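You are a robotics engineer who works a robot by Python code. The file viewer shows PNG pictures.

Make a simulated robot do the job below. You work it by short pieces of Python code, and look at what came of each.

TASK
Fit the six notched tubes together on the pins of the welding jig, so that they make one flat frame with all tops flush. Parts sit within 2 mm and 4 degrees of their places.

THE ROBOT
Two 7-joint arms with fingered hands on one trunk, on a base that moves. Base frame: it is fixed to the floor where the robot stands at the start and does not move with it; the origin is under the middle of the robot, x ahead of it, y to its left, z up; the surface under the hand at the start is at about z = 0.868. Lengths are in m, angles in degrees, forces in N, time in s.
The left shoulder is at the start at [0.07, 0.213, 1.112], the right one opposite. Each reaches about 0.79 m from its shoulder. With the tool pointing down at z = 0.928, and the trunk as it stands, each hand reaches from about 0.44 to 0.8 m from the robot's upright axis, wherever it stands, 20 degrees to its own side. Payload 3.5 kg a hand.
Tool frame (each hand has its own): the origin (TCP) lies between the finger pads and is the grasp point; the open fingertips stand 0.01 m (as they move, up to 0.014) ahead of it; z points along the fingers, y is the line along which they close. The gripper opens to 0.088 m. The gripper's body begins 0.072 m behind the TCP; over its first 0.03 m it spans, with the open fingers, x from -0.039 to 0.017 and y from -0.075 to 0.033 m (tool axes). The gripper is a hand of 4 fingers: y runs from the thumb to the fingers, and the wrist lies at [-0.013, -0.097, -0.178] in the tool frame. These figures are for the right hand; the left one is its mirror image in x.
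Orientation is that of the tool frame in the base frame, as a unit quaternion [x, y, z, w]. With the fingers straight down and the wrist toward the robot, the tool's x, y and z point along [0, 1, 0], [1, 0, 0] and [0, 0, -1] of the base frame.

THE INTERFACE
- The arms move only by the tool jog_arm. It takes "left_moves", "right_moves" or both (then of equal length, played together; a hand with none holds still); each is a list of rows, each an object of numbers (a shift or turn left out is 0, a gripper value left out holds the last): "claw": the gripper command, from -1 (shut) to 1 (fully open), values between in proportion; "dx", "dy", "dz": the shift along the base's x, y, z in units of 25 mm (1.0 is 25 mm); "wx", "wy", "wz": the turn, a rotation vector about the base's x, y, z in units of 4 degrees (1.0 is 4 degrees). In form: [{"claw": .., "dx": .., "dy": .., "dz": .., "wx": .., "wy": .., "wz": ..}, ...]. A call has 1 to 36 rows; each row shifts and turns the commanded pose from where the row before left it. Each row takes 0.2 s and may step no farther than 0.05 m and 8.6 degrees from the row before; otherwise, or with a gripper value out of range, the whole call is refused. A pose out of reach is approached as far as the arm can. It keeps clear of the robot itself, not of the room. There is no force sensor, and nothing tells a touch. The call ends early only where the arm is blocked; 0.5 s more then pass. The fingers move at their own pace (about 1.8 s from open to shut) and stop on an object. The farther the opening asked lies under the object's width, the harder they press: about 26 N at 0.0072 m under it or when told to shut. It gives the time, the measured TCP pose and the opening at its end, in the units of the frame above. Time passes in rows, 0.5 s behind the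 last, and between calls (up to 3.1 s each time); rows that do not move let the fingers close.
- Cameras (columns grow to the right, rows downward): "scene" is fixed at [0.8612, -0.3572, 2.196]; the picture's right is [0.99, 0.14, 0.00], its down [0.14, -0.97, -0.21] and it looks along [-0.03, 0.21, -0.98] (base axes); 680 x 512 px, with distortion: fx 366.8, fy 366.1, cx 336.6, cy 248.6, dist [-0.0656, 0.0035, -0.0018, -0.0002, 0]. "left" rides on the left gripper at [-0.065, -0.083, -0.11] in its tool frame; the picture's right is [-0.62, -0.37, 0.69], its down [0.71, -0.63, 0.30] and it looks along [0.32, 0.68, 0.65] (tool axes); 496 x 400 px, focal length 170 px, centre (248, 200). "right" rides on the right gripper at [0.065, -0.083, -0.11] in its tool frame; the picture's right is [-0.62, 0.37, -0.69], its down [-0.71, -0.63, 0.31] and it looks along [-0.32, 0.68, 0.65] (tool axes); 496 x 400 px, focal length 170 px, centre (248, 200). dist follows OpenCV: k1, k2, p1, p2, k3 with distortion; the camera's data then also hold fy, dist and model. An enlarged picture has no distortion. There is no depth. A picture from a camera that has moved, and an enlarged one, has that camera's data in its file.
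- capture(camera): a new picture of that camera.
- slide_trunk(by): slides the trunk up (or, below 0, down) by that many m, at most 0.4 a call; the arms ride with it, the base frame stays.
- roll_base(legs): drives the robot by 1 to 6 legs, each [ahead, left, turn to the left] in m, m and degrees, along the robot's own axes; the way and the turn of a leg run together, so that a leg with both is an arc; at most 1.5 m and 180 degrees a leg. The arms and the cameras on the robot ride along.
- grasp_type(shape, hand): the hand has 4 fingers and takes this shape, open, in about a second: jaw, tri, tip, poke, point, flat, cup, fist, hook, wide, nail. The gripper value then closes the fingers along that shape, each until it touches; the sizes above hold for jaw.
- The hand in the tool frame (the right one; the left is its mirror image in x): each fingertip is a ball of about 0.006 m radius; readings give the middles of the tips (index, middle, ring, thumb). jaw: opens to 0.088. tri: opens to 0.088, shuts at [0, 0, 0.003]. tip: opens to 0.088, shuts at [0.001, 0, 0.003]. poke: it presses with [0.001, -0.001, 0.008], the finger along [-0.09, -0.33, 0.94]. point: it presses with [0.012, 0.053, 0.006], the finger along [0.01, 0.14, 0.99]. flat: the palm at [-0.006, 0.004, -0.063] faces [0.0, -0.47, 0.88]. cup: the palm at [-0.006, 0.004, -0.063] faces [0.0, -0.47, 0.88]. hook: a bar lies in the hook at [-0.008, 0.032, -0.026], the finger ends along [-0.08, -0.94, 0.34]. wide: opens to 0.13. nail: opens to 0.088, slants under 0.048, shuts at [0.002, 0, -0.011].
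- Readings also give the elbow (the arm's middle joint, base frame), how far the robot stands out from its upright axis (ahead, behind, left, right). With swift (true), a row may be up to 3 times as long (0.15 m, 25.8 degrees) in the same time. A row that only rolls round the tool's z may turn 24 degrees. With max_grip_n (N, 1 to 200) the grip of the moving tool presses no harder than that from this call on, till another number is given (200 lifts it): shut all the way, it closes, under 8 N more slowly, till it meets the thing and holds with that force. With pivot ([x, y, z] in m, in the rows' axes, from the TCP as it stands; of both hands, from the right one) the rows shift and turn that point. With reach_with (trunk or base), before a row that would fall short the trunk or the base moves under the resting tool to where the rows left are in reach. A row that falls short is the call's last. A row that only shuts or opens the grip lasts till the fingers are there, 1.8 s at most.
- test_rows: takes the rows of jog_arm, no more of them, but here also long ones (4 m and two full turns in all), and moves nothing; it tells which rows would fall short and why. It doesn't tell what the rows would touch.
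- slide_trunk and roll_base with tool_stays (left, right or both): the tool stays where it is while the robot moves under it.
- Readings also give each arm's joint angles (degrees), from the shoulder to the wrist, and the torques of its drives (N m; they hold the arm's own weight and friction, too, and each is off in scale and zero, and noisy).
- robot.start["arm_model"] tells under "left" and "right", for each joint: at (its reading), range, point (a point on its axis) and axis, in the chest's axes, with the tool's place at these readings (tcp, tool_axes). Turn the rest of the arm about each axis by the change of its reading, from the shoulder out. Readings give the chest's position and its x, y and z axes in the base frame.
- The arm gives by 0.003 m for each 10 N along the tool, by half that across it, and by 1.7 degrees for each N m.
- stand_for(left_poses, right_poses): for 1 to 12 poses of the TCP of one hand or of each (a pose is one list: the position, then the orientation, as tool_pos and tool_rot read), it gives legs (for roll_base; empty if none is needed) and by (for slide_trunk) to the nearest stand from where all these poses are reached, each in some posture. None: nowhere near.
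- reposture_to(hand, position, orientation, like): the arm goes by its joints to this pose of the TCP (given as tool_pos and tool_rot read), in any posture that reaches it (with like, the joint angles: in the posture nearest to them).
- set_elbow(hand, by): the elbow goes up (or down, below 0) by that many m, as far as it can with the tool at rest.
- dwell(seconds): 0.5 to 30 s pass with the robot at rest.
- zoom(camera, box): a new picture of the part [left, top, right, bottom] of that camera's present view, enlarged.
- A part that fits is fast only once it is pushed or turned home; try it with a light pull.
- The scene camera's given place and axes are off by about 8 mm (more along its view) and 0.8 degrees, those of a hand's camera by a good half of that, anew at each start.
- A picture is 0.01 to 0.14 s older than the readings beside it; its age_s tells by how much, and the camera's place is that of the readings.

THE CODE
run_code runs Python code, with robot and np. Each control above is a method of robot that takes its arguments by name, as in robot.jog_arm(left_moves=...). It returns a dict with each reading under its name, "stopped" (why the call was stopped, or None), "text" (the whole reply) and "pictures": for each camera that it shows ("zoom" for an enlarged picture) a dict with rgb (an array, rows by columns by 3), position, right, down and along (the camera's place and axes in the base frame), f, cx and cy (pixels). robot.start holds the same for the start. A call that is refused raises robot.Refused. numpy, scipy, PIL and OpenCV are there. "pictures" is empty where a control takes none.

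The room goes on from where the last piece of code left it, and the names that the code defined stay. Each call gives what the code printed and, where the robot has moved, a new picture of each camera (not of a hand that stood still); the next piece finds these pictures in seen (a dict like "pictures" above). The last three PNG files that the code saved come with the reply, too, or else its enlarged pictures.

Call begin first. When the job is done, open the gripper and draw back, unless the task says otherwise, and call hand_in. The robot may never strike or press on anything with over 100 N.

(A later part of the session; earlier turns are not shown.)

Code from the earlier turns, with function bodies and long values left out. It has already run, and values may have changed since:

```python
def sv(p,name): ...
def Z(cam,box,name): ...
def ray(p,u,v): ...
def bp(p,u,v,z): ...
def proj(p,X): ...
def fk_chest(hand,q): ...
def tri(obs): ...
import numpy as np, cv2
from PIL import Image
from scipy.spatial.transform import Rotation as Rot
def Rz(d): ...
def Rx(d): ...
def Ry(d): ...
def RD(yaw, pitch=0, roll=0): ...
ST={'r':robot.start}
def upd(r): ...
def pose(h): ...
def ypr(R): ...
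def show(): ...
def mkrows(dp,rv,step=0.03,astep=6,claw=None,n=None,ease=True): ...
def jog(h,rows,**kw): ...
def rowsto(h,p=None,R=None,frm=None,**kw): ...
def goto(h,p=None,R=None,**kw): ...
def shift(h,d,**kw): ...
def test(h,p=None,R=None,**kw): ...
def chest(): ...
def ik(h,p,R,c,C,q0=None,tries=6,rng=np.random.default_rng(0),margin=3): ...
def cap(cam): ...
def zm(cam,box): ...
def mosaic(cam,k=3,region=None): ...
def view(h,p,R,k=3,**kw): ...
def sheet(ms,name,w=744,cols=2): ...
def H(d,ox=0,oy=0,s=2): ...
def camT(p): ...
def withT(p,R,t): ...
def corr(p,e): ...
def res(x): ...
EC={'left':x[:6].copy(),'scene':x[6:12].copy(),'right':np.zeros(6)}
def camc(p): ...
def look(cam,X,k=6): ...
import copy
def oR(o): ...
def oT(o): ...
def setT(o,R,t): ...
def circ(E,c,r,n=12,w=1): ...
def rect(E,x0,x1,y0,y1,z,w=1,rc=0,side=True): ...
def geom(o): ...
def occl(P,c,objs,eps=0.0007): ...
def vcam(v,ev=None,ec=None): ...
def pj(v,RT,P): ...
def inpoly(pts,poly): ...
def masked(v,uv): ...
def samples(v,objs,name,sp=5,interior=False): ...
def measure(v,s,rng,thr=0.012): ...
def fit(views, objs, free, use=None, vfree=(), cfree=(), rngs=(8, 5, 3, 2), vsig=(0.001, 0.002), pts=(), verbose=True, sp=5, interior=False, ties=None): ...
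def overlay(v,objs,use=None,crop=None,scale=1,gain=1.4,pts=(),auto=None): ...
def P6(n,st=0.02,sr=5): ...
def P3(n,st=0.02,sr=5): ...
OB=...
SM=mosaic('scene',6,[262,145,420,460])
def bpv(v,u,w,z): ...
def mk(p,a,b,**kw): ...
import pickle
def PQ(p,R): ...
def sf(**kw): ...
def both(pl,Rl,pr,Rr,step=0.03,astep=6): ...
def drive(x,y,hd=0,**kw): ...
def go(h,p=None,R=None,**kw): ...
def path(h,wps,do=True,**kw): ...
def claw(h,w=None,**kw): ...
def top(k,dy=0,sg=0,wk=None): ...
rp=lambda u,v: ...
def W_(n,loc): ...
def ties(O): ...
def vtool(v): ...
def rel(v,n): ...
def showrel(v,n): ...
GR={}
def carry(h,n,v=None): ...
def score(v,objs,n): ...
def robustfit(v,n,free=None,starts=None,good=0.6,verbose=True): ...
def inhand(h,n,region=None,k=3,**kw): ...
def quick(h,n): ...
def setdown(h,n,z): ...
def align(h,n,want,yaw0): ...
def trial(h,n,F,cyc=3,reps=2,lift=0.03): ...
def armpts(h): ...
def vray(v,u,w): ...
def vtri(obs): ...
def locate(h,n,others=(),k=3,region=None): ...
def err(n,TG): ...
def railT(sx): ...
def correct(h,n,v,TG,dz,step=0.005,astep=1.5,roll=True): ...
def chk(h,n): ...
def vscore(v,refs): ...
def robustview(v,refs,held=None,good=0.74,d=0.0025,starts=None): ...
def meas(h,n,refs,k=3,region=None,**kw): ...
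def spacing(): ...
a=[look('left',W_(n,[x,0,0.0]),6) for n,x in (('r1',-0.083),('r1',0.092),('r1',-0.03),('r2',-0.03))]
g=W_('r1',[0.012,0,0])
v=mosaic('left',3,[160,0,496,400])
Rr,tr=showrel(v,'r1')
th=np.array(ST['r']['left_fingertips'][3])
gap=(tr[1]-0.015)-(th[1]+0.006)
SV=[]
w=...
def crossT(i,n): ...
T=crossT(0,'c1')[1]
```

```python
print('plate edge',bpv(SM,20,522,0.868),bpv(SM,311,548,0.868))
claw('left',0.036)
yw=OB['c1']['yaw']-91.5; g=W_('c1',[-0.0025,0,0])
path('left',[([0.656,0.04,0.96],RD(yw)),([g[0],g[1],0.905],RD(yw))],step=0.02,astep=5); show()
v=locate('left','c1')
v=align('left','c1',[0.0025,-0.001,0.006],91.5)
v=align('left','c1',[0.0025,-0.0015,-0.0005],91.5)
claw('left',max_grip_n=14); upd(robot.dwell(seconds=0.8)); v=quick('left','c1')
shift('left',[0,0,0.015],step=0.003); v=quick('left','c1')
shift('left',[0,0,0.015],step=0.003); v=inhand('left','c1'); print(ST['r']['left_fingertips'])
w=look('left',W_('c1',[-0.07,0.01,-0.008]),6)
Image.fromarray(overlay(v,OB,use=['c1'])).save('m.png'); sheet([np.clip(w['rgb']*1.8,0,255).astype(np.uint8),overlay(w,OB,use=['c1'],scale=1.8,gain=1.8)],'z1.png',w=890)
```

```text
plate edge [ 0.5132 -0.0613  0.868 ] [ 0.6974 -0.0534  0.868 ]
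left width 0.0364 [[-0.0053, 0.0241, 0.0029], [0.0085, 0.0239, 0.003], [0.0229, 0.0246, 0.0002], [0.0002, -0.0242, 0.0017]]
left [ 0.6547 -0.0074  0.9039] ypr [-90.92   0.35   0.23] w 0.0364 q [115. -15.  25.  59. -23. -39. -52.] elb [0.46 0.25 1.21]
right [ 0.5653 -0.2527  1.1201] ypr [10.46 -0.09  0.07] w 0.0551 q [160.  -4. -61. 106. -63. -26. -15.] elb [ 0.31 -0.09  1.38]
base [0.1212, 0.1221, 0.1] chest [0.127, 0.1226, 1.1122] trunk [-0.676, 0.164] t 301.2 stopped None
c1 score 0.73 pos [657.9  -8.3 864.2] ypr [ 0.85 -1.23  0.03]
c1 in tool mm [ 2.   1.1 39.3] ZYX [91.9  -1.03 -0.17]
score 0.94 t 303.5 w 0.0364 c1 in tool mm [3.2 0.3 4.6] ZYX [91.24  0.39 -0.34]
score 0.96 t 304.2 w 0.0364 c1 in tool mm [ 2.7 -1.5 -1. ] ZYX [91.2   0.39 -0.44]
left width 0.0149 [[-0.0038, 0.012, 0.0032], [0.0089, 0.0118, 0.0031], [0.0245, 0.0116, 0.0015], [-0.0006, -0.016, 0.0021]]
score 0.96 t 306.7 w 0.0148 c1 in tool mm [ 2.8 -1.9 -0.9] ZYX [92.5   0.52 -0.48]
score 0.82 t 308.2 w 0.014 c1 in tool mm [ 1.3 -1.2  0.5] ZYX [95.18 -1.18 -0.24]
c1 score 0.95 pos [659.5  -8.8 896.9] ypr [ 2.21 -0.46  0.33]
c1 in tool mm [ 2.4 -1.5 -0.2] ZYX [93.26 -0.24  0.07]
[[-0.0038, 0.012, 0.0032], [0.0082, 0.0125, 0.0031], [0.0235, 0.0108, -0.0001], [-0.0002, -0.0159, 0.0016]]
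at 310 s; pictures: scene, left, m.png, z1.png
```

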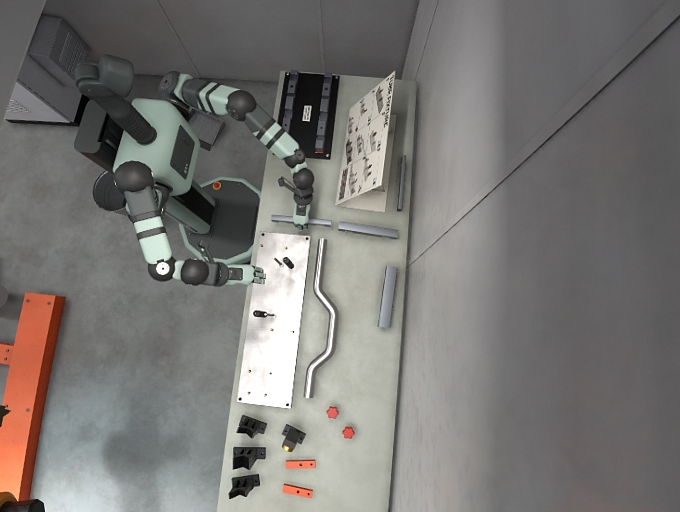

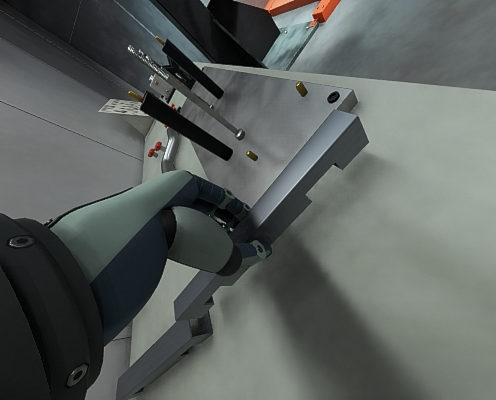

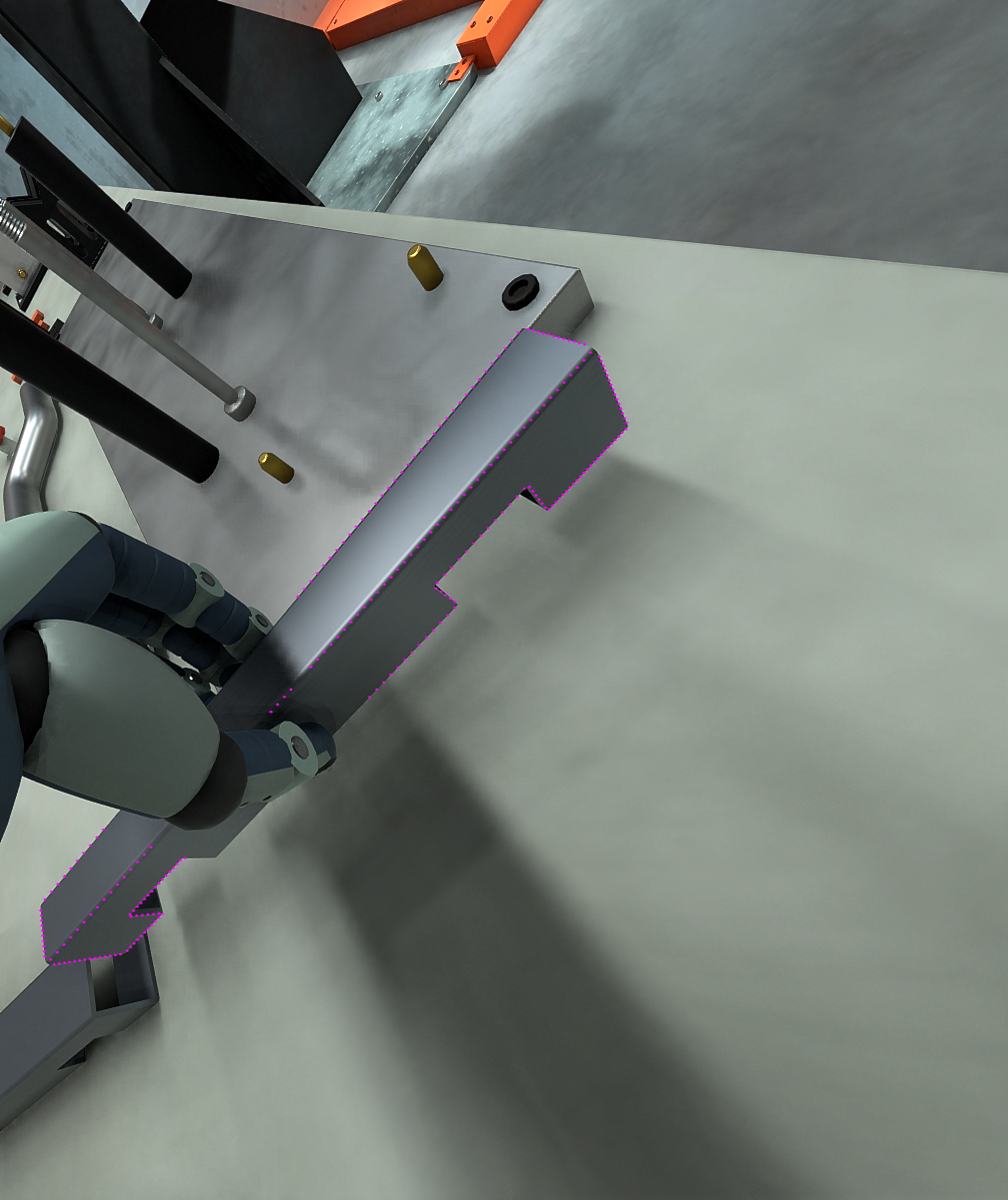

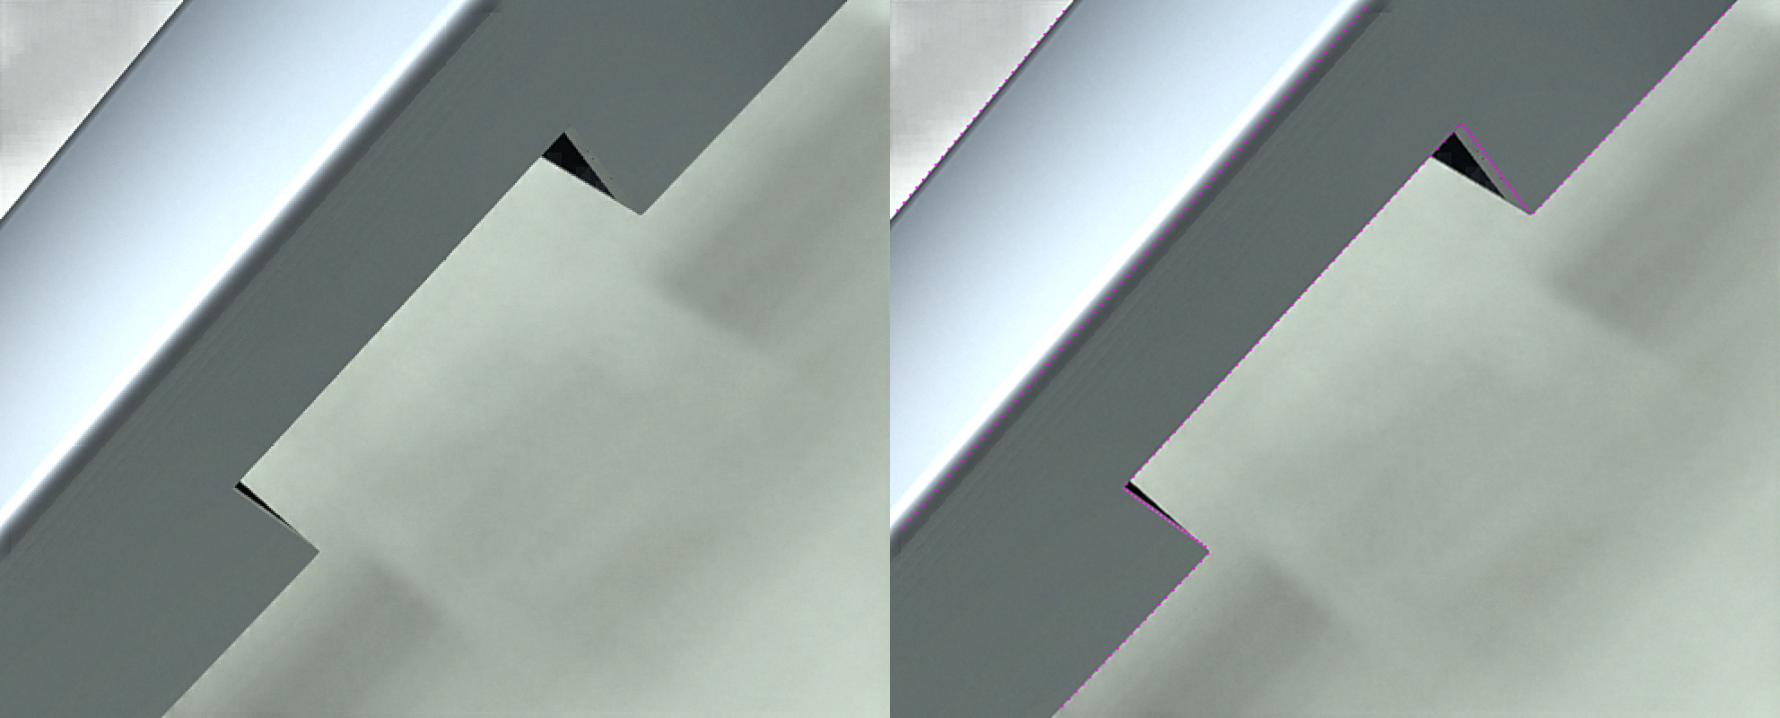

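```python
def over(h,n,TG,dz):
    Rr,tr=GR[n]; R=TG[0]@Rr.T; return TG[1]+np.array([0,0,dz])-R@tr,R
go('left',[0.635,0.01,0.945],None,step=0.008)
p,R=over('left','c1',crossT(0,'c1'),0.055); go('left',p,R,step=0.015); chk('left','c1')
v=meas('left','c1',['jig','r1','r2'],good=0.68); err('c1',crossT(0,'c1'))
correct('left','c1',v,crossT(0,'c1'),0.034)
v=meas('left','c1',['jig','r1','r2'],good=0.68); err('c1',crossT(0,'c1'))
Image.fromarray(overlay(v,OB)).save('m.png'); show()
```

```text
score 0.93 t 317.6 w 0.0136 c1 in tool mm [ 2.4 -1.4 -0.2] ZYX [93.95 -1.06  0.41]
view scores [0.84] ev [ 0.2 -0.6 -0.3 -0.1 -0.4 -1.9]
part score 0.91 c1 in tool mm [ 2.1 -1.3 -0. ] ZYX [94.08 -1.29  0.62]
c1 err in jig axes mm [-0.55  0.56 53.57] yaw,pitch,roll [ 0.65 -0.96  0.31]
move mm [  0.56  -0.52 -19.53] deg [-0.35  0.94 -0.65]
view scores [0.81] ev [ 0.   0.8 -0.6  0.2  0.1 -0.3]
part score 0.93 c1 in tool mm [ 2.1 -1.3 -0. ] ZYX [94.08 -1.27  0.52]
c1 err in jig axes mm [ 0.43 -0.49 35.76] yaw,pitch,roll [0.12 0.01 0.09]
left [0.6066 0.3268 0.9225] ypr [-91.83  -0.48  -1.25] w 0.0136 q [135.  20.  -4.  93. -37. -47. -82.] elb [0.41 0.44 1.29]
right [ 0.566  -0.2526  1.1197] ypr [10.46 -0.07 -0.09] w 0.0551 q [160.  -4. -61. 106. -63. -26. -16.] elb [ 0.31 -0.09  1.38]
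base [0.1212, 0.1221, 0.1] chest [0.1254, 0.1252, 1.1128] trunk [-0.676, 0.164] t 318.9 stopped None
at 319 s; pictures: scene, left, m.png
```

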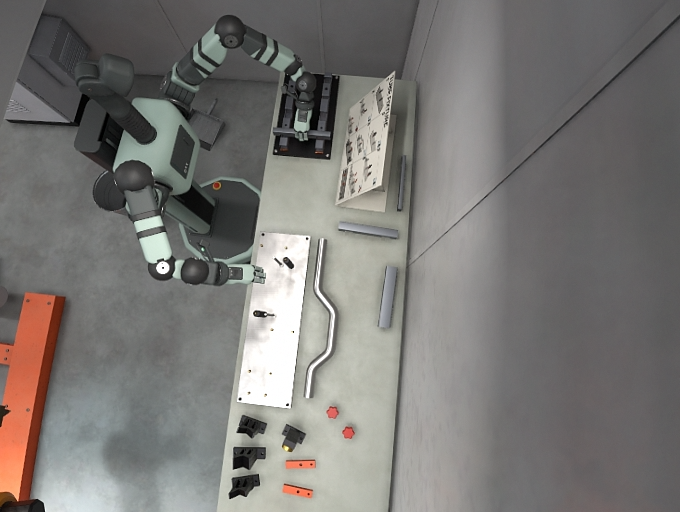

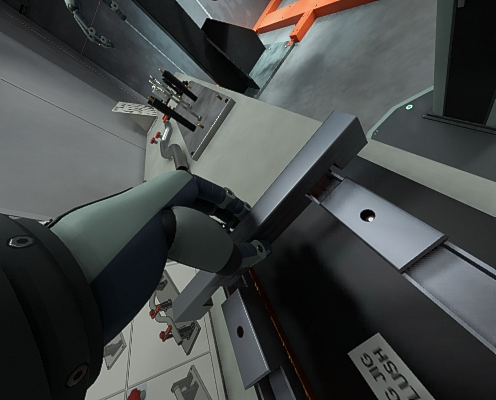

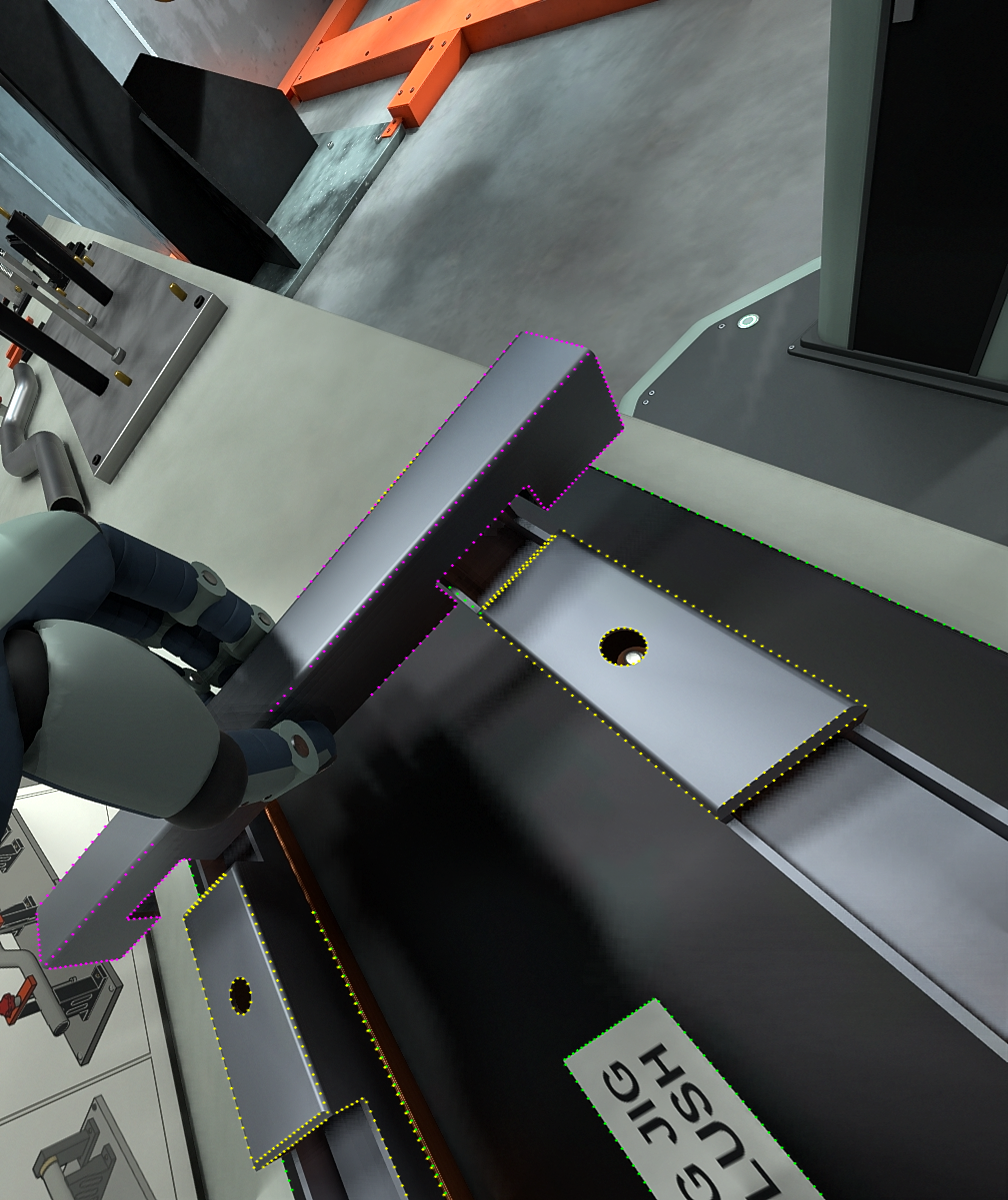

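```python
REF=['jig','r1','r2']
def fine(h,n,i,dz,tol=(0.0002,0.0006),it=4,gain=0.8):
    global v
    for k in range(it):
        e,a_=err(n,crossT(i,n))
        if k>0 and abs(e[0])<tol[0] and abs(e[1])<tol[1] and abs(a_[0])<0.5 and abs(a_[1])<0.6 and abs(e[2]-dz)<0.0015: return True
        correct(h,n,v,crossT(i,n),dz,step=0.003)
        v=meas(h,n,REF,good=0.7,region=[170,90,496,400] if h=='left' else [0,90,326,400])
        if v['vs']<0.6 or v['score']<0.7: print('poor fit'); return False
    e,a_=err(n,crossT(i,n)); return abs(e[0])<tol[0] and abs(e[1])<tol[1]
ok=fine('left','c1',0,0.0185); print(ok)
w=look('left',W_('c1',[-0.07,0.01,-0.008]),6); w['ev']=v['ev']
sheet([np.clip(w['rgb']*1.8,0,255).astype(np.uint8),overlay(w,OB,use=['c1','r1'],scale=1.8,gain=1.8)],'z1.png',w=890)
```

```text
c1 err in jig axes mm [ 0.43 -0.49 35.76] yaw,pitch,roll [0.12 0.01 0.09]
move mm [ -0.45   0.48 -17.26] deg [-0.09 -0.01 -0.12]
view scores [0.46, 0.23, 0.37, 0.65, 0.39, 0.28, 0.45, 0.41, 0.33, 0.22, 0.65] ev [ 1.3  1.1 -2.2  0.9  1.  -1.2]
part score 0.88 c1 in tool mm [ 2.1 -1.3 -0. ] ZYX [94.12 -1.26  0.51]
c1 err in jig axes mm [-0.02  0.23 17.14] yaw,pitch,roll [ 0.13  0.15 -0.42]
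True
at 321 s; pictures: scene, left, z1.png
```

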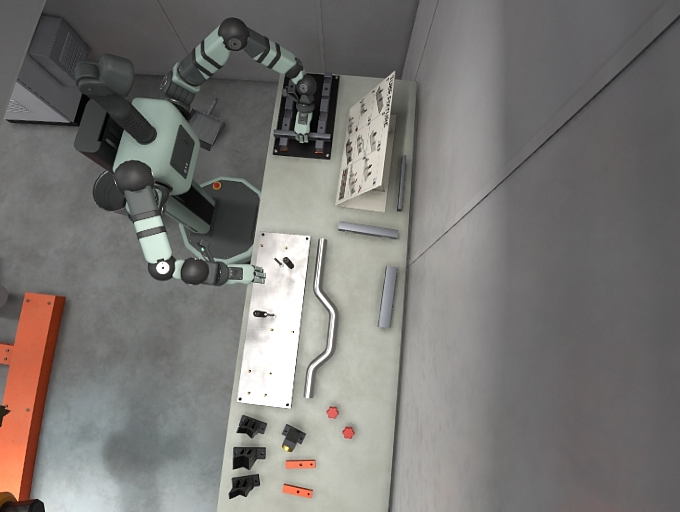

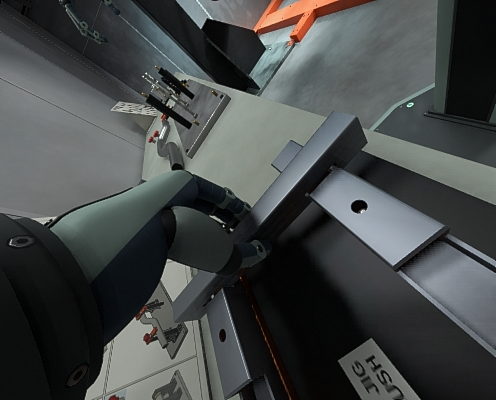

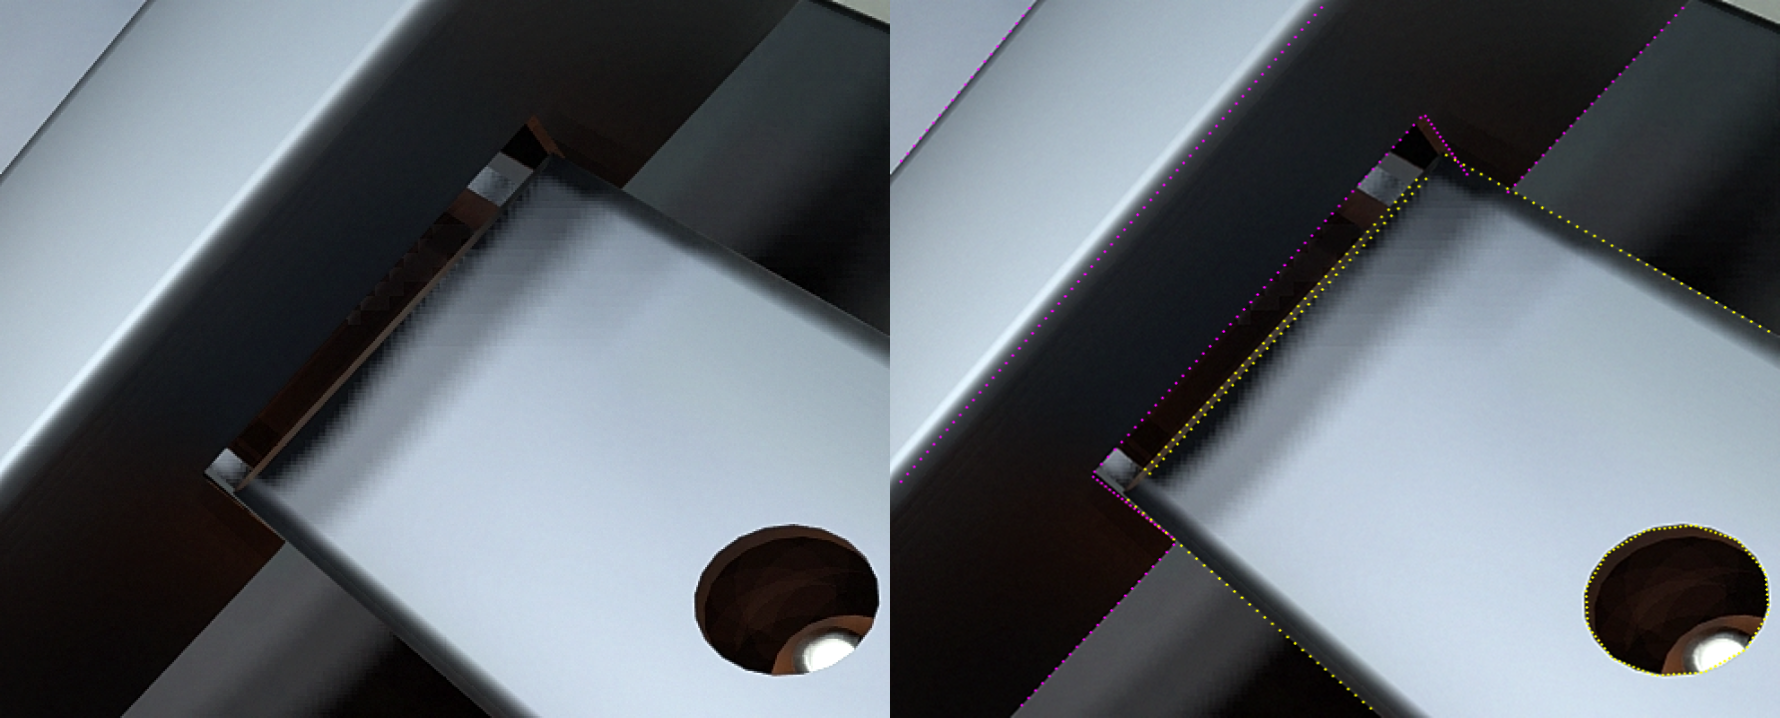

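```python
def set_ev(v,p,R):
    Rm,tm=MNT[v['cam']]; e=EC[v['cam']]; tm=tm+Rm@e[:3]; Rm=Rm@Rot.from_rotvec(e[3:]).as_matrix()
    Rc,tc=vcam(v,ev=np.zeros(6)); v['ev']=np.r_[Rc.T@(p+R@tm-tc),Rot.from_matrix(Rc.T@R@Rm).as_rotvec()]
PRED={}
def correct(h,n,v,TG,dz,step=0.005,astep=1.5):
    R,t=oT(OB[n]); Rt,tt=TG; p,Q=vtool(v); D=Rt@R.T
    pn=tt+np.array([0,0,dz])+D@(p-t); print('move mm',((pn-p)*1e3).round(2),'deg',np.degrees(Rot.from_matrix(D).as_rotvec()).round(2))
    PRED[h]=(pn,D@Q); return jog(h,mkrows(pn-p,Rot.from_matrix(D).as_rotvec(),step=step,astep=astep))
def nudge(h,v,d,step=0.001):
    p,Q=vtool(v); PRED[h]=(p+np.array(d),Q); return shift(h,d,step=step)
def meas(h,n,refs,k=3,region=None,**kw):
    v=mosaic(h,k,region or ([160,0,496,400] if h=='left' else [0,0,336,400]))
    if h in PRED: set_ev(v,*PRED.pop(h))
    carry(h,n,v); v['use']=[n]; sc=robustfit(v,n,verbose=False,good=0.75); GR[n]=rel(v,n)
    v['vs']=robustview(v,refs,held=n,d=0.0015,**kw); v['use']=list(refs)+[n]; v['score']=sc
    print('part score %.2f'%sc,end=' '); showrel(v,n)
    return v
RG=[170,90,496,400]
nudge('left',v,[0,0,-0.006])
v=meas('left','c1',REF,good=0.64,region=RG); e,a_=err('c1',crossT(0,'c1'))
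w=look('left',W_('c1',[-0.07,0.01,-0.008]),6); w['ev']=v['ev']
sheet([overlay(v,OB,gain=1.8),overlay(w,OB,use=['c1','r1'],scale=1.8,gain=1.8)],'z1.png',w=890)
```

```text
view scores [0.63, 0.63, 0.63, 0.45, 0.4, 0.63, 0.63, 0.36, 0.31, 0.33, 0.44] ev [-0.   0.3 -0.9  3.6 -0.1 -0.4]
part score 0.77 c1 in tool mm [ 2.1 -1.3  0. ] ZYX [94.04 -1.37  0.55]
c1 err in jig axes mm [ 0.31  0.17 11.07] yaw,pitch,roll [ 0.06  0.07 -0.36]
at 322 s; pictures: scene, left, z1.png
```

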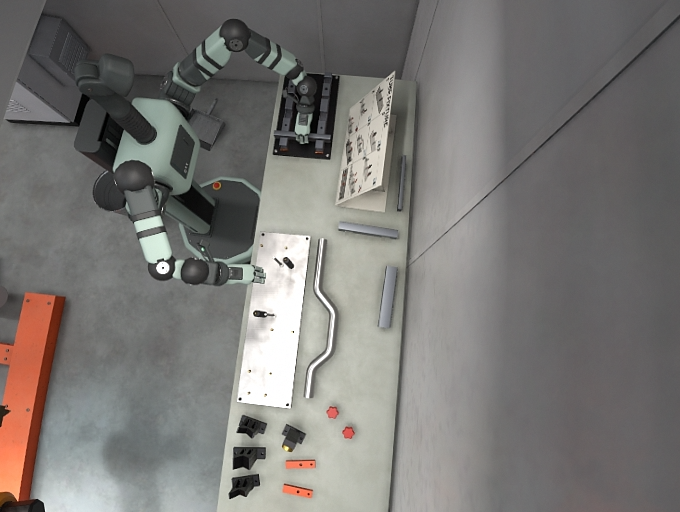

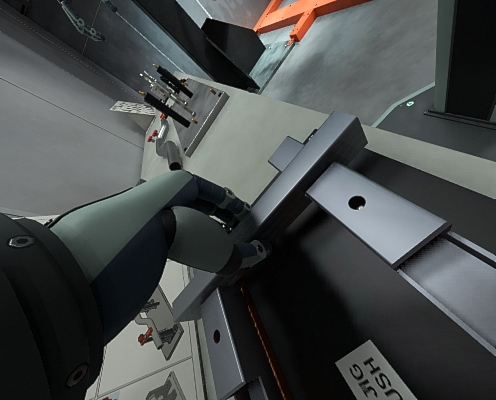

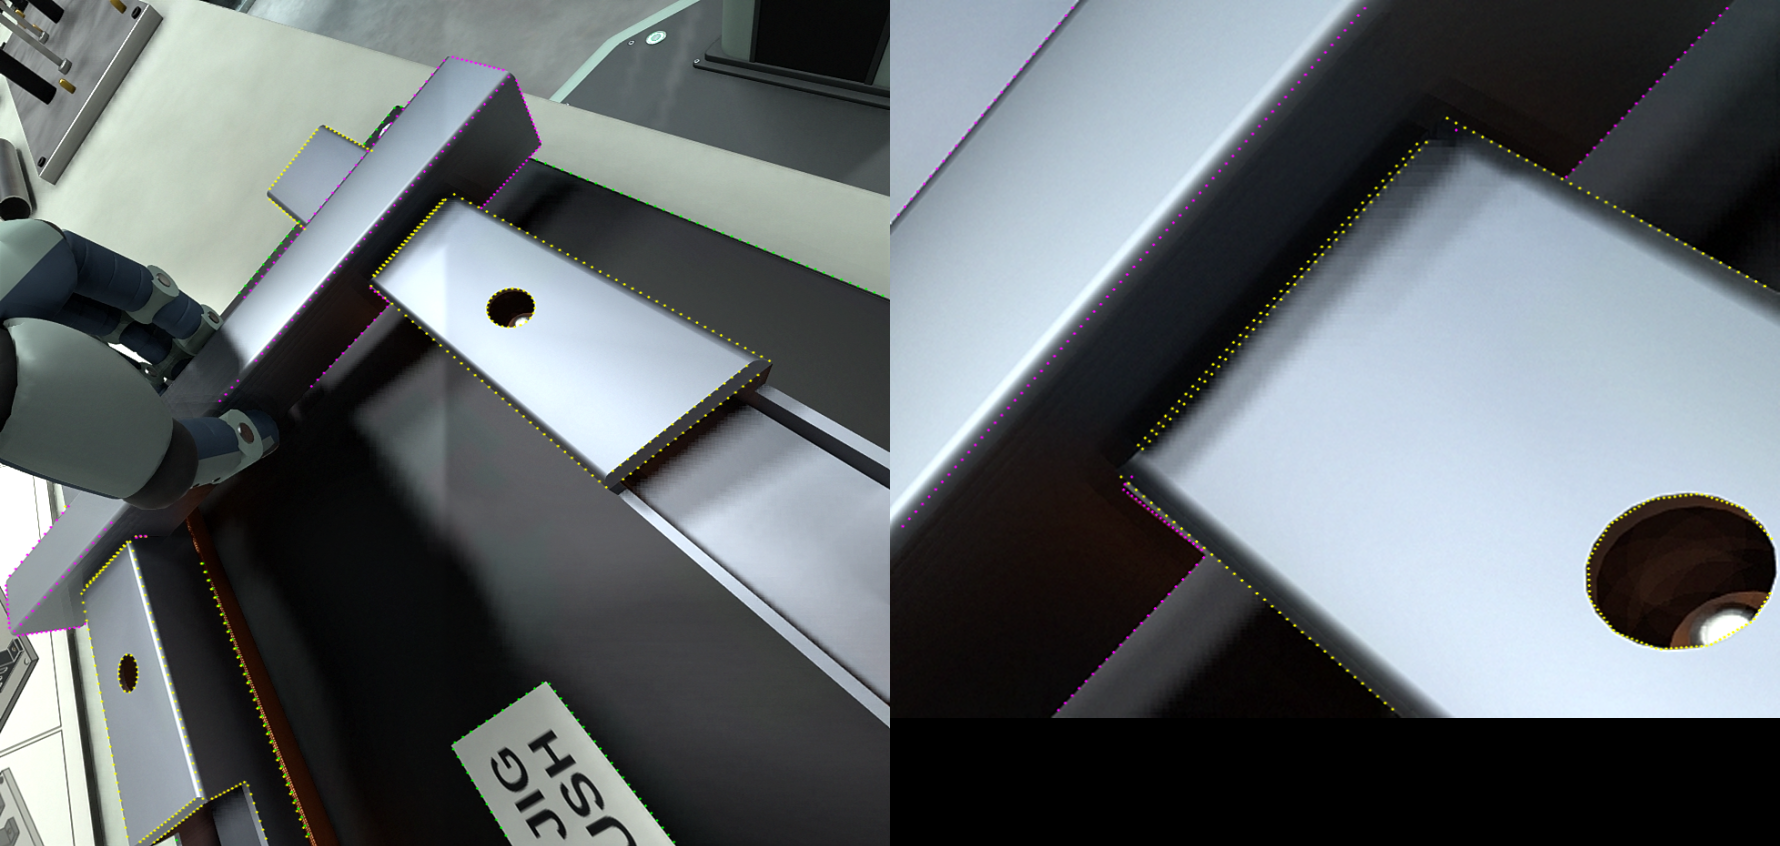

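```python
nudge('left',v,[-0.0002,0,-0.0115],step=0.0015)
v=meas('left','c1',REF,good=0.6,region=RG); e,a_=err('c1',crossT(0,'c1'))
assert e[2]<0.0015
claw('left',0.04); shift('left',[0,0,0.05],step=0.01)
def survey(views,names,good=0.62):
    SV=[]
    for h,p,R in views:
        w=view(h,p,R)
        if w: robustview(w,['jig']+names,good=good,d=0.0015); SV.append(w)
    fr={}
    for n in names: fr.update(P3(n,0.002,1) if n[0]=='r' else P6(n,0.002,1))
    fit(SV,OB,fr,vfree=range(len(SV)),rngs=(3,2,1.5),vsig=(0.003,0.006),sp=5,verbose=False)
    err('r1',railT(-1));err('r2',railT(1)); spacing()
    for n in names:
        if n[0]=='c': err(n,crossT(SLOT[n],n))
    return SV
SLOT=dict(c1=0,c4=1,c3=2,c2=3)
SV=survey([('left',[0.63,0.42,0.99],RD(-60)),('left',[0.60,0.42,1.0],RD(0))],['r1','r2','c1'])
Image.fromarray(overlay(SV[1],OB,crop=[600,100,1488,1200])).save('m.png')
```

```text
view scores [0.66] ev [ 0.5  1.3 -0.2  0.8 -0.3 -0.8]
part score 0.71 c1 in tool mm [ 1.8 -1.1  0.4] ZYX [94.23 -1.68  0.56]
c1 err in jig axes mm [-0.25 -0.03 -0.47] yaw,pitch,roll [ 0.25 -0.25 -0.37]
left width 0.0389 [[-0.0065, 0.0264, 0.0034], [0.0094, 0.0257, 0.0033], [0.0224, 0.0265, -0.0002], [0.0002, -0.0268, 0.0028]]
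[0.6291 0.4182 0.9905] [-60.09  -0.05  -0.25]
view scores [0.72] ev [-1.   0.9  1.2  1.2  2.7 -1. ]
[0.6001 0.421  1.0018] [-0.4   0.32 -0.  ]
view scores [0.78] ev [ 0.2 -0.2 -0.6  0.2  1.1 -0.5]
r1 err in jig axes mm [ 0.19  0.41 -0.45] yaw,pitch,roll [-0.12  0.    0.  ]
r2 err in jig axes mm [ 0.23  0.39 -0.45] yaw,pitch,roll [-0.06  0.    0.  ]
r2 in r1 frame at holes [array([   0.28, -140.18,    0.  ]), array([   0.28, -140.05,    0.  ]), array([   0.28, -139.9 ,    0.  ])]
c1 err in jig axes mm [-0.57  0.   -0.92] yaw,pitch,roll [ 0.13 -0.49 -1.19]
at 332 s; pictures: scene, left, m.png
```

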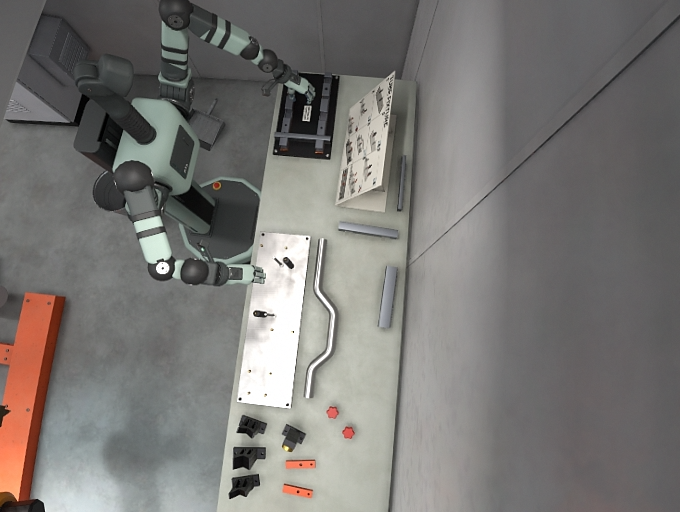

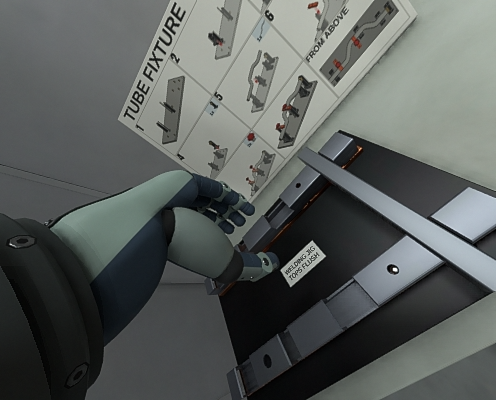

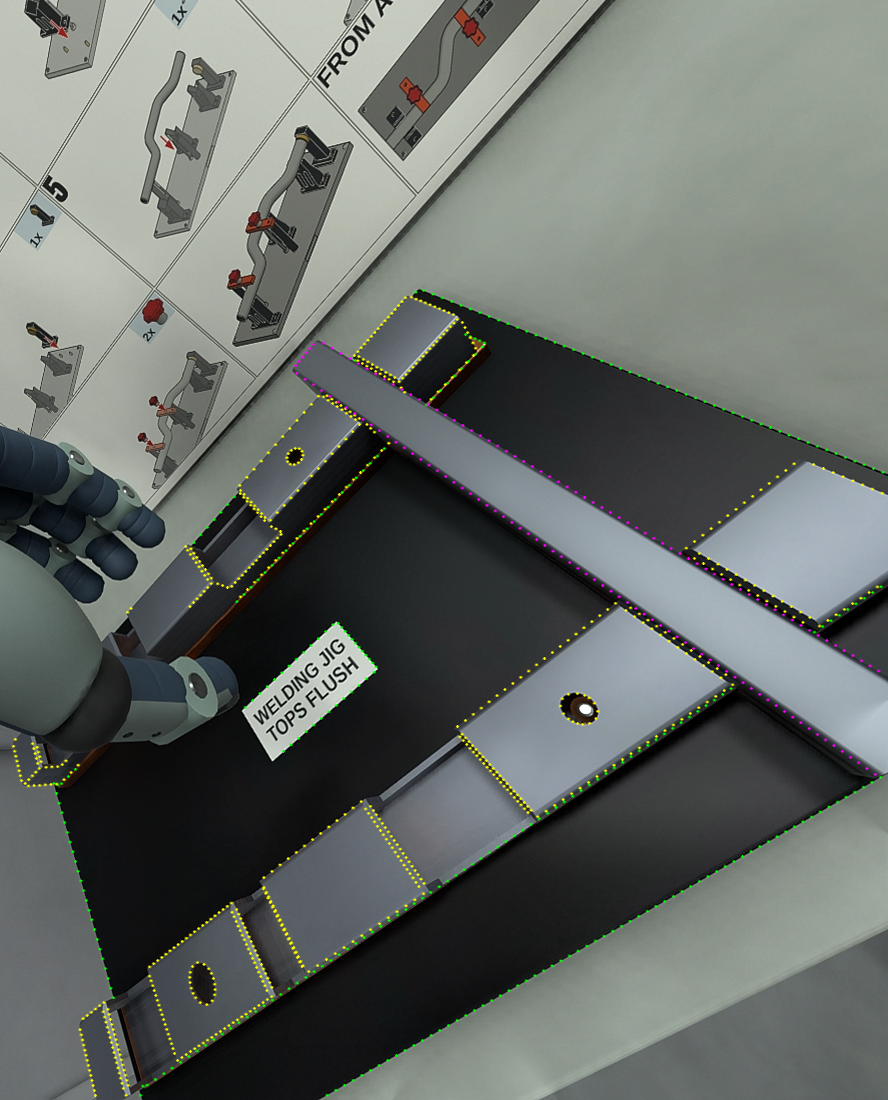

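```python
setT(OB['c1'],*crossT(0,'c1')); OB['c1']['x']-=0.0003
pickle.dump(dict(OB=OB,EC=EC),open('state3.pkl','wb'))
go('left',[0.65,0.34,1.11],RD(0))
drive(0.17,-0.12); drive(0.315,-0.43); show(); print(ST['r']['stands out'])
claw('left',0.06)
yw=OB['c4']['yaw']-91.5; g=W_('c4',[-0.0025,0,0])
path('left',[([g[0]-0.02,g[1],1.0],RD(yw)),([g[0]-0.003,g[1],0.91],RD(yw)),([g[0],g[1],0.863],RD(yw))],do=False,step=0.02)
```

```text
base [0.1703, -0.1202, 0.3] None
base [0.3191, -0.4265, 0.5] None
left [ 0.8446 -0.2156  1.1068] ypr [0.16 0.08 0.08] w 0.0387 q [169.   2.  -0. 106.   1. -25.  -3.] elb [ 0.47 -0.21  1.4 ]
right [ 0.7609 -0.808   1.1188] ypr [10.46  0.07  0.09] w 0.0551 q [159.  -4. -61. 105. -63. -26. -15.] elb [ 0.51 -0.64  1.39]
base [0.3191, -0.4265, 0.5] chest [0.3207, -0.4315, 1.1129] trunk [-0.676, 0.164] t 338.9 stopped None
[0.584, 0.265, 0.269, 0.455]
left width 0.0607 [[-0.0052, 0.035, 0.004], [0.0105, 0.0356, 0.0033], [0.0222, 0.0358, 0.0003], [-0.0003, -0.0358, 0.0035]]
21 every row is in reach
left fingertips at the last pose, as now bent (base frame): [[1.043, -0.251, 0.859], [1.045, -0.235, 0.86], [1.046, -0.222, 0.863], [0.973, -0.242, 0.86]]
at 340 s; pictures: scene, right, left
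```

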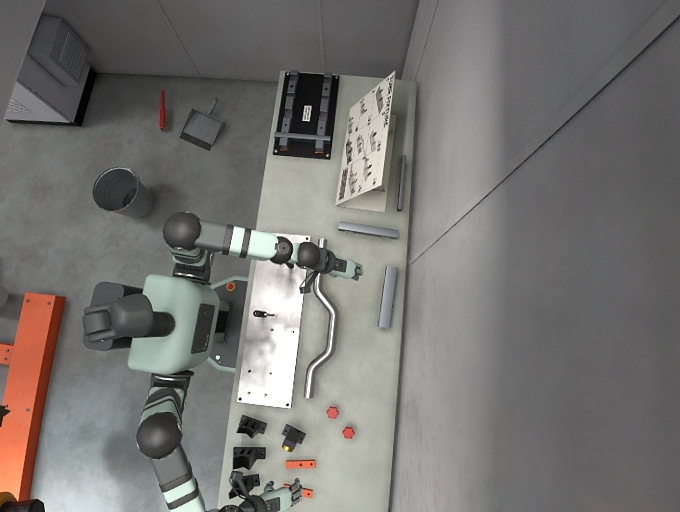

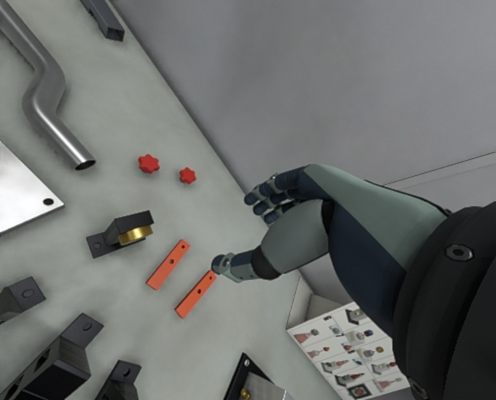

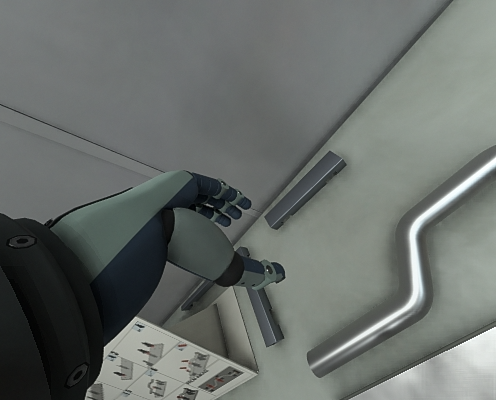

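```python
path('left',[([g[0]-0.02,g[1],1.0],RD(yw)),([g[0]-0.002,g[1],0.905],RD(yw))],step=0.02); show()
v=locate('left','c4')
v=align('left','c4',[0.0025,0.0,0.006],91.5)
v=align('left','c4',[0.0025,-0.001,-0.001],91.5)
claw('left',max_grip_n=17); upd(robot.dwell(seconds=0.8)); v=quick('left','c4')
shift('left',[0,0,0.015],step=0.003); v=quick('left','c4')
shift('left',[-0.005,0,0.015],step=0.003); v=inhand('left','c4'); print(ST['r']['left_fingertips'])
Image.fromarray(overlay(v,OB,use=['c4'])).save('m.png')
```

```text
left [ 1.0073 -0.2422  0.9046] ypr [-2.59 -0.24  0.09] w 0.0608 q [120.  -0.   2.  67.   0. -16.  -2.] elb [ 0.65 -0.22  1.24]
right [ 0.7602 -0.807   1.1201] ypr [10.46  0.    0.  ] w 0.0551 q [160.  -4. -61. 106. -63. -26. -16.] elb [ 0.5  -0.64  1.39]
base [0.3191, -0.4265, 0.5] chest [0.3195, -0.4317, 1.1124] trunk [-0.676, 0.164] t 343.6 stopped None
c4 score 0.98 pos [1007.4 -239.   866. ] ypr [88.95 -0.07 -0.  ]
c4 in tool mm [ 3.3 -0.5 39.4] ZYX [91.55  0.13  0.24]
score 0.96 t 345.9 w 0.0608 c4 in tool mm [3.8 1.1 6. ] ZYX [91.58  0.1   0.18]
score 0.95 t 346.9 w 0.0608 c4 in tool mm [ 2.5 -2.1 -1.5] ZYX [91.59  0.12  0.19]
left width 0.0344 [[-0.0047, 0.0198, 0.004], [0.0099, 0.0217, 0.0032], [0.0231, 0.0201, -0.0002], [0.0004, -0.0294, 0.003]]
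score 0.97 t 349.4 w 0.0301 c4 in tool mm [ 2.6 -3.3 -1.4] ZYX [91.77  0.11  0.1 ]
score 0.95 t 350.7 w 0.0296 c4 in tool mm [ 2.3 -3.5 -1.1] ZYX [94.01  0.53 -0.28]
c4 score 0.92 pos [1000.6 -239.   896.1] ypr [90.08  0.41 -0.45]
c4 in tool mm [ 2.5 -3.6 -1.1] ZYX [92.72  0.5  -0.2 ]
[[-0.0049, 0.0198, 0.0028], [0.0088, 0.0183, 0.0031], [0.0224, 0.0188, -0.0002], [-0.0011, -0.0278, 0.0028]]
at 353 s; pictures: scene, left, m.png
```

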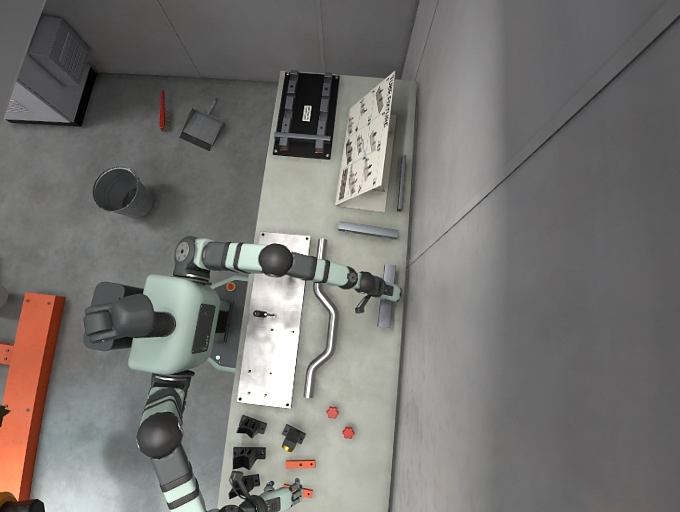

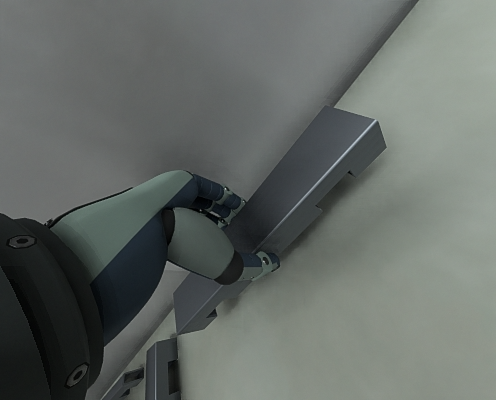

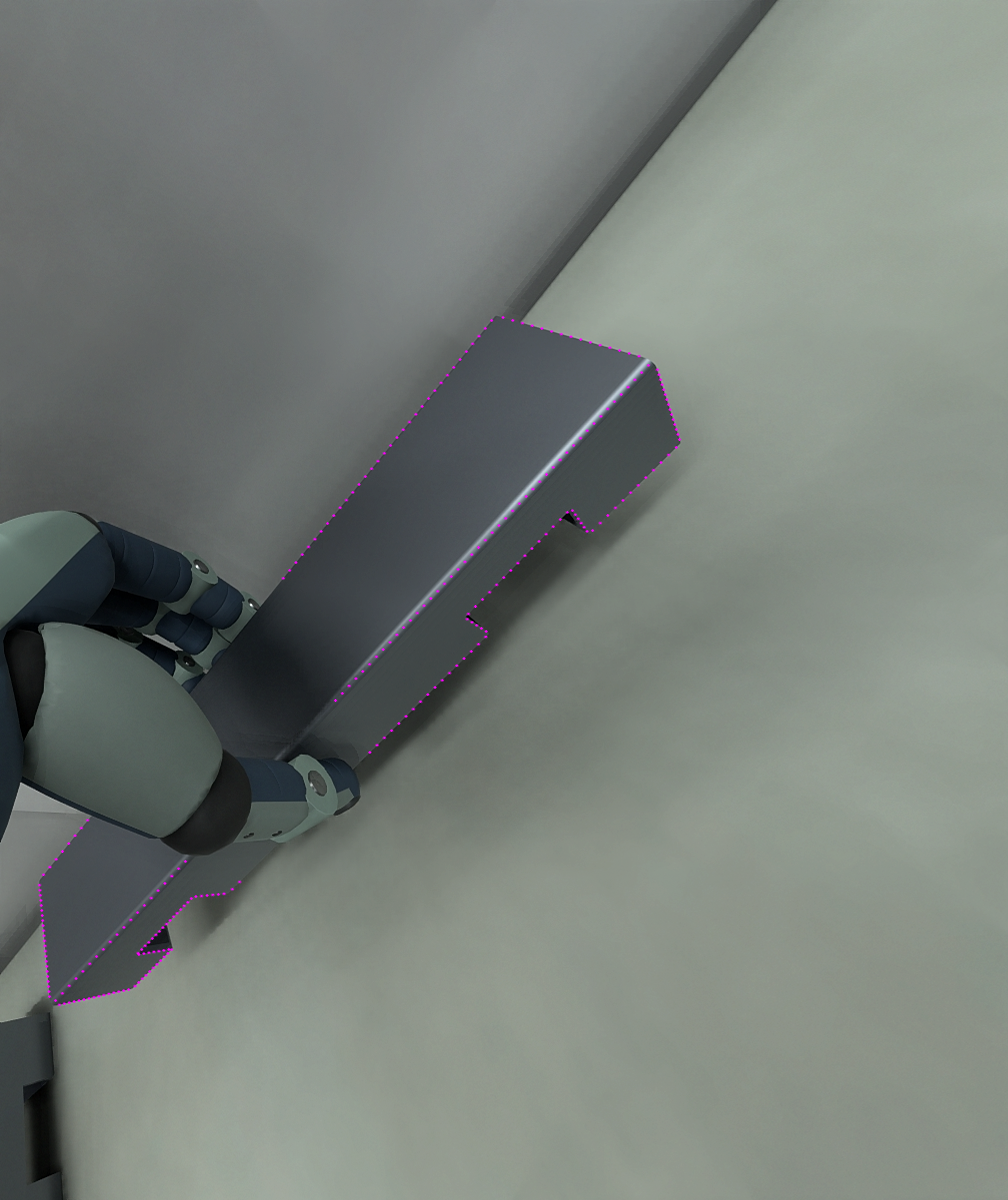

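```python
go('left',[0.97,-0.238,0.935],None,step=0.008); chk('left','c4')
go('left',[0.855,-0.23,0.975],RD(-2),step=0.012); chk('left','c4')
drive(0.22,-0.38); chk('left','c4')
drive(0.21,0.0); chk('left','c4')
drive(0.11,0.26); v=chk('left','c4'); show()
go('left',[0.615,0.44,0.96],RD(-45),astep=3,step=0.01); chk('left','c4')
OB['c4']['yaw']=2
p,R=over('left','c4',crossT(1,'c4'),0.055); go('left',p,R,astep=3,step=0.01); chk('left','c4')
REF=['jig','r1','r2','c1']
v=meas('left','c4',REF,good=0.66); err('c4',crossT(1,'c4'))
Image.fromarray(overlay(v,OB)).save('m.png'); show()
```

```text
score 0.90 t 354.5 w 0.0297 c4 in tool mm [ 2.9 -3.5 -0.9] ZYX [91.76  0.53 -0.25]
score 0.94 t 357.2 w 0.0296 c4 in tool mm [ 3.  -3.5 -0.7] ZYX [92.05  1.43 -0.15]
base [0.2142, -0.3889, 0.6] None
score 0.92 t 359.0 w 0.0296 c4 in tool mm [ 2.5 -3.6 -0.7] ZYX [93.41  1.16 -0.26]
base [0.2076, 0.0021, 0.3] None
score 0.89 t 361.6 w 0.0283 c4 in tool mm [ 2.6 -3.6 -0.5] ZYX [92.22  0.01  0.08]
base [0.1152, 0.2557, 0.7] None
score 0.83 t 363.4 w 0.0285 c4 in tool mm [ 2.6 -3.9 -0.6] ZYX [91.97  0.43  0.32]
left [0.653  0.46   0.9741] ypr [-2.11 -0.32  0.01] w 0.0285 q [153.   1.   1. 113.   0.  -2.  -3.] elb [0.34 0.48 1.36]
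right [ 0.5583 -0.1168  1.1201] ypr [10.46 -0.07 -0.09] w 0.0551 q [159.  -4. -61. 105. -63. -26. -15.] elb [0.3  0.04 1.38]
base [0.1152, 0.2557, 0.7] chest [0.1172, 0.2614, 1.1129] trunk [-0.676, 0.164] t 363.4 stopped None
score 0.88 t 367.4 w 0.0285 c4 in tool mm [ 2.  -3.9 -0.6] ZYX [93.09  0.07  0.07]
score 0.90 t 371.1 w 0.0285 c4 in tool mm [ 2.4 -3.8 -0.5] ZYX [92.   -0.    0.19]
view scores [0.84] ev [ 0.3 -0.3 -0.7 -2.1 -0.7 -0.2]
part score 0.89 c4 in tool mm [ 2.5 -3.8 -0.6] ZYX [91.97  0.02  0.15]
c4 err in jig axes mm [ 0.    1.39 56.79] yaw,pitch,roll [-1.02 -0.12  0.08]
left [0.6015 0.4208 0.9428] ypr [-90.8   -0.23   0.23] w 0.0285 q [138.  14.  -3.  95. -39. -43. -76.] elb [0.4  0.55 1.3 ]
right [ 0.5596 -0.1192  1.1194] ypr [10.55 -0.09  0.07] w 0.0551 q [160.  -4. -61. 106. -63. -26. -16.] elb [0.3  0.04 1.38]
base [0.1153, 0.2556, 0.7] chest [0.1173, 0.2557, 1.1111] trunk [-0.676, 0.164] t 371.1 stopped None
at 371 s; pictures: scene, right, left, m.png
```

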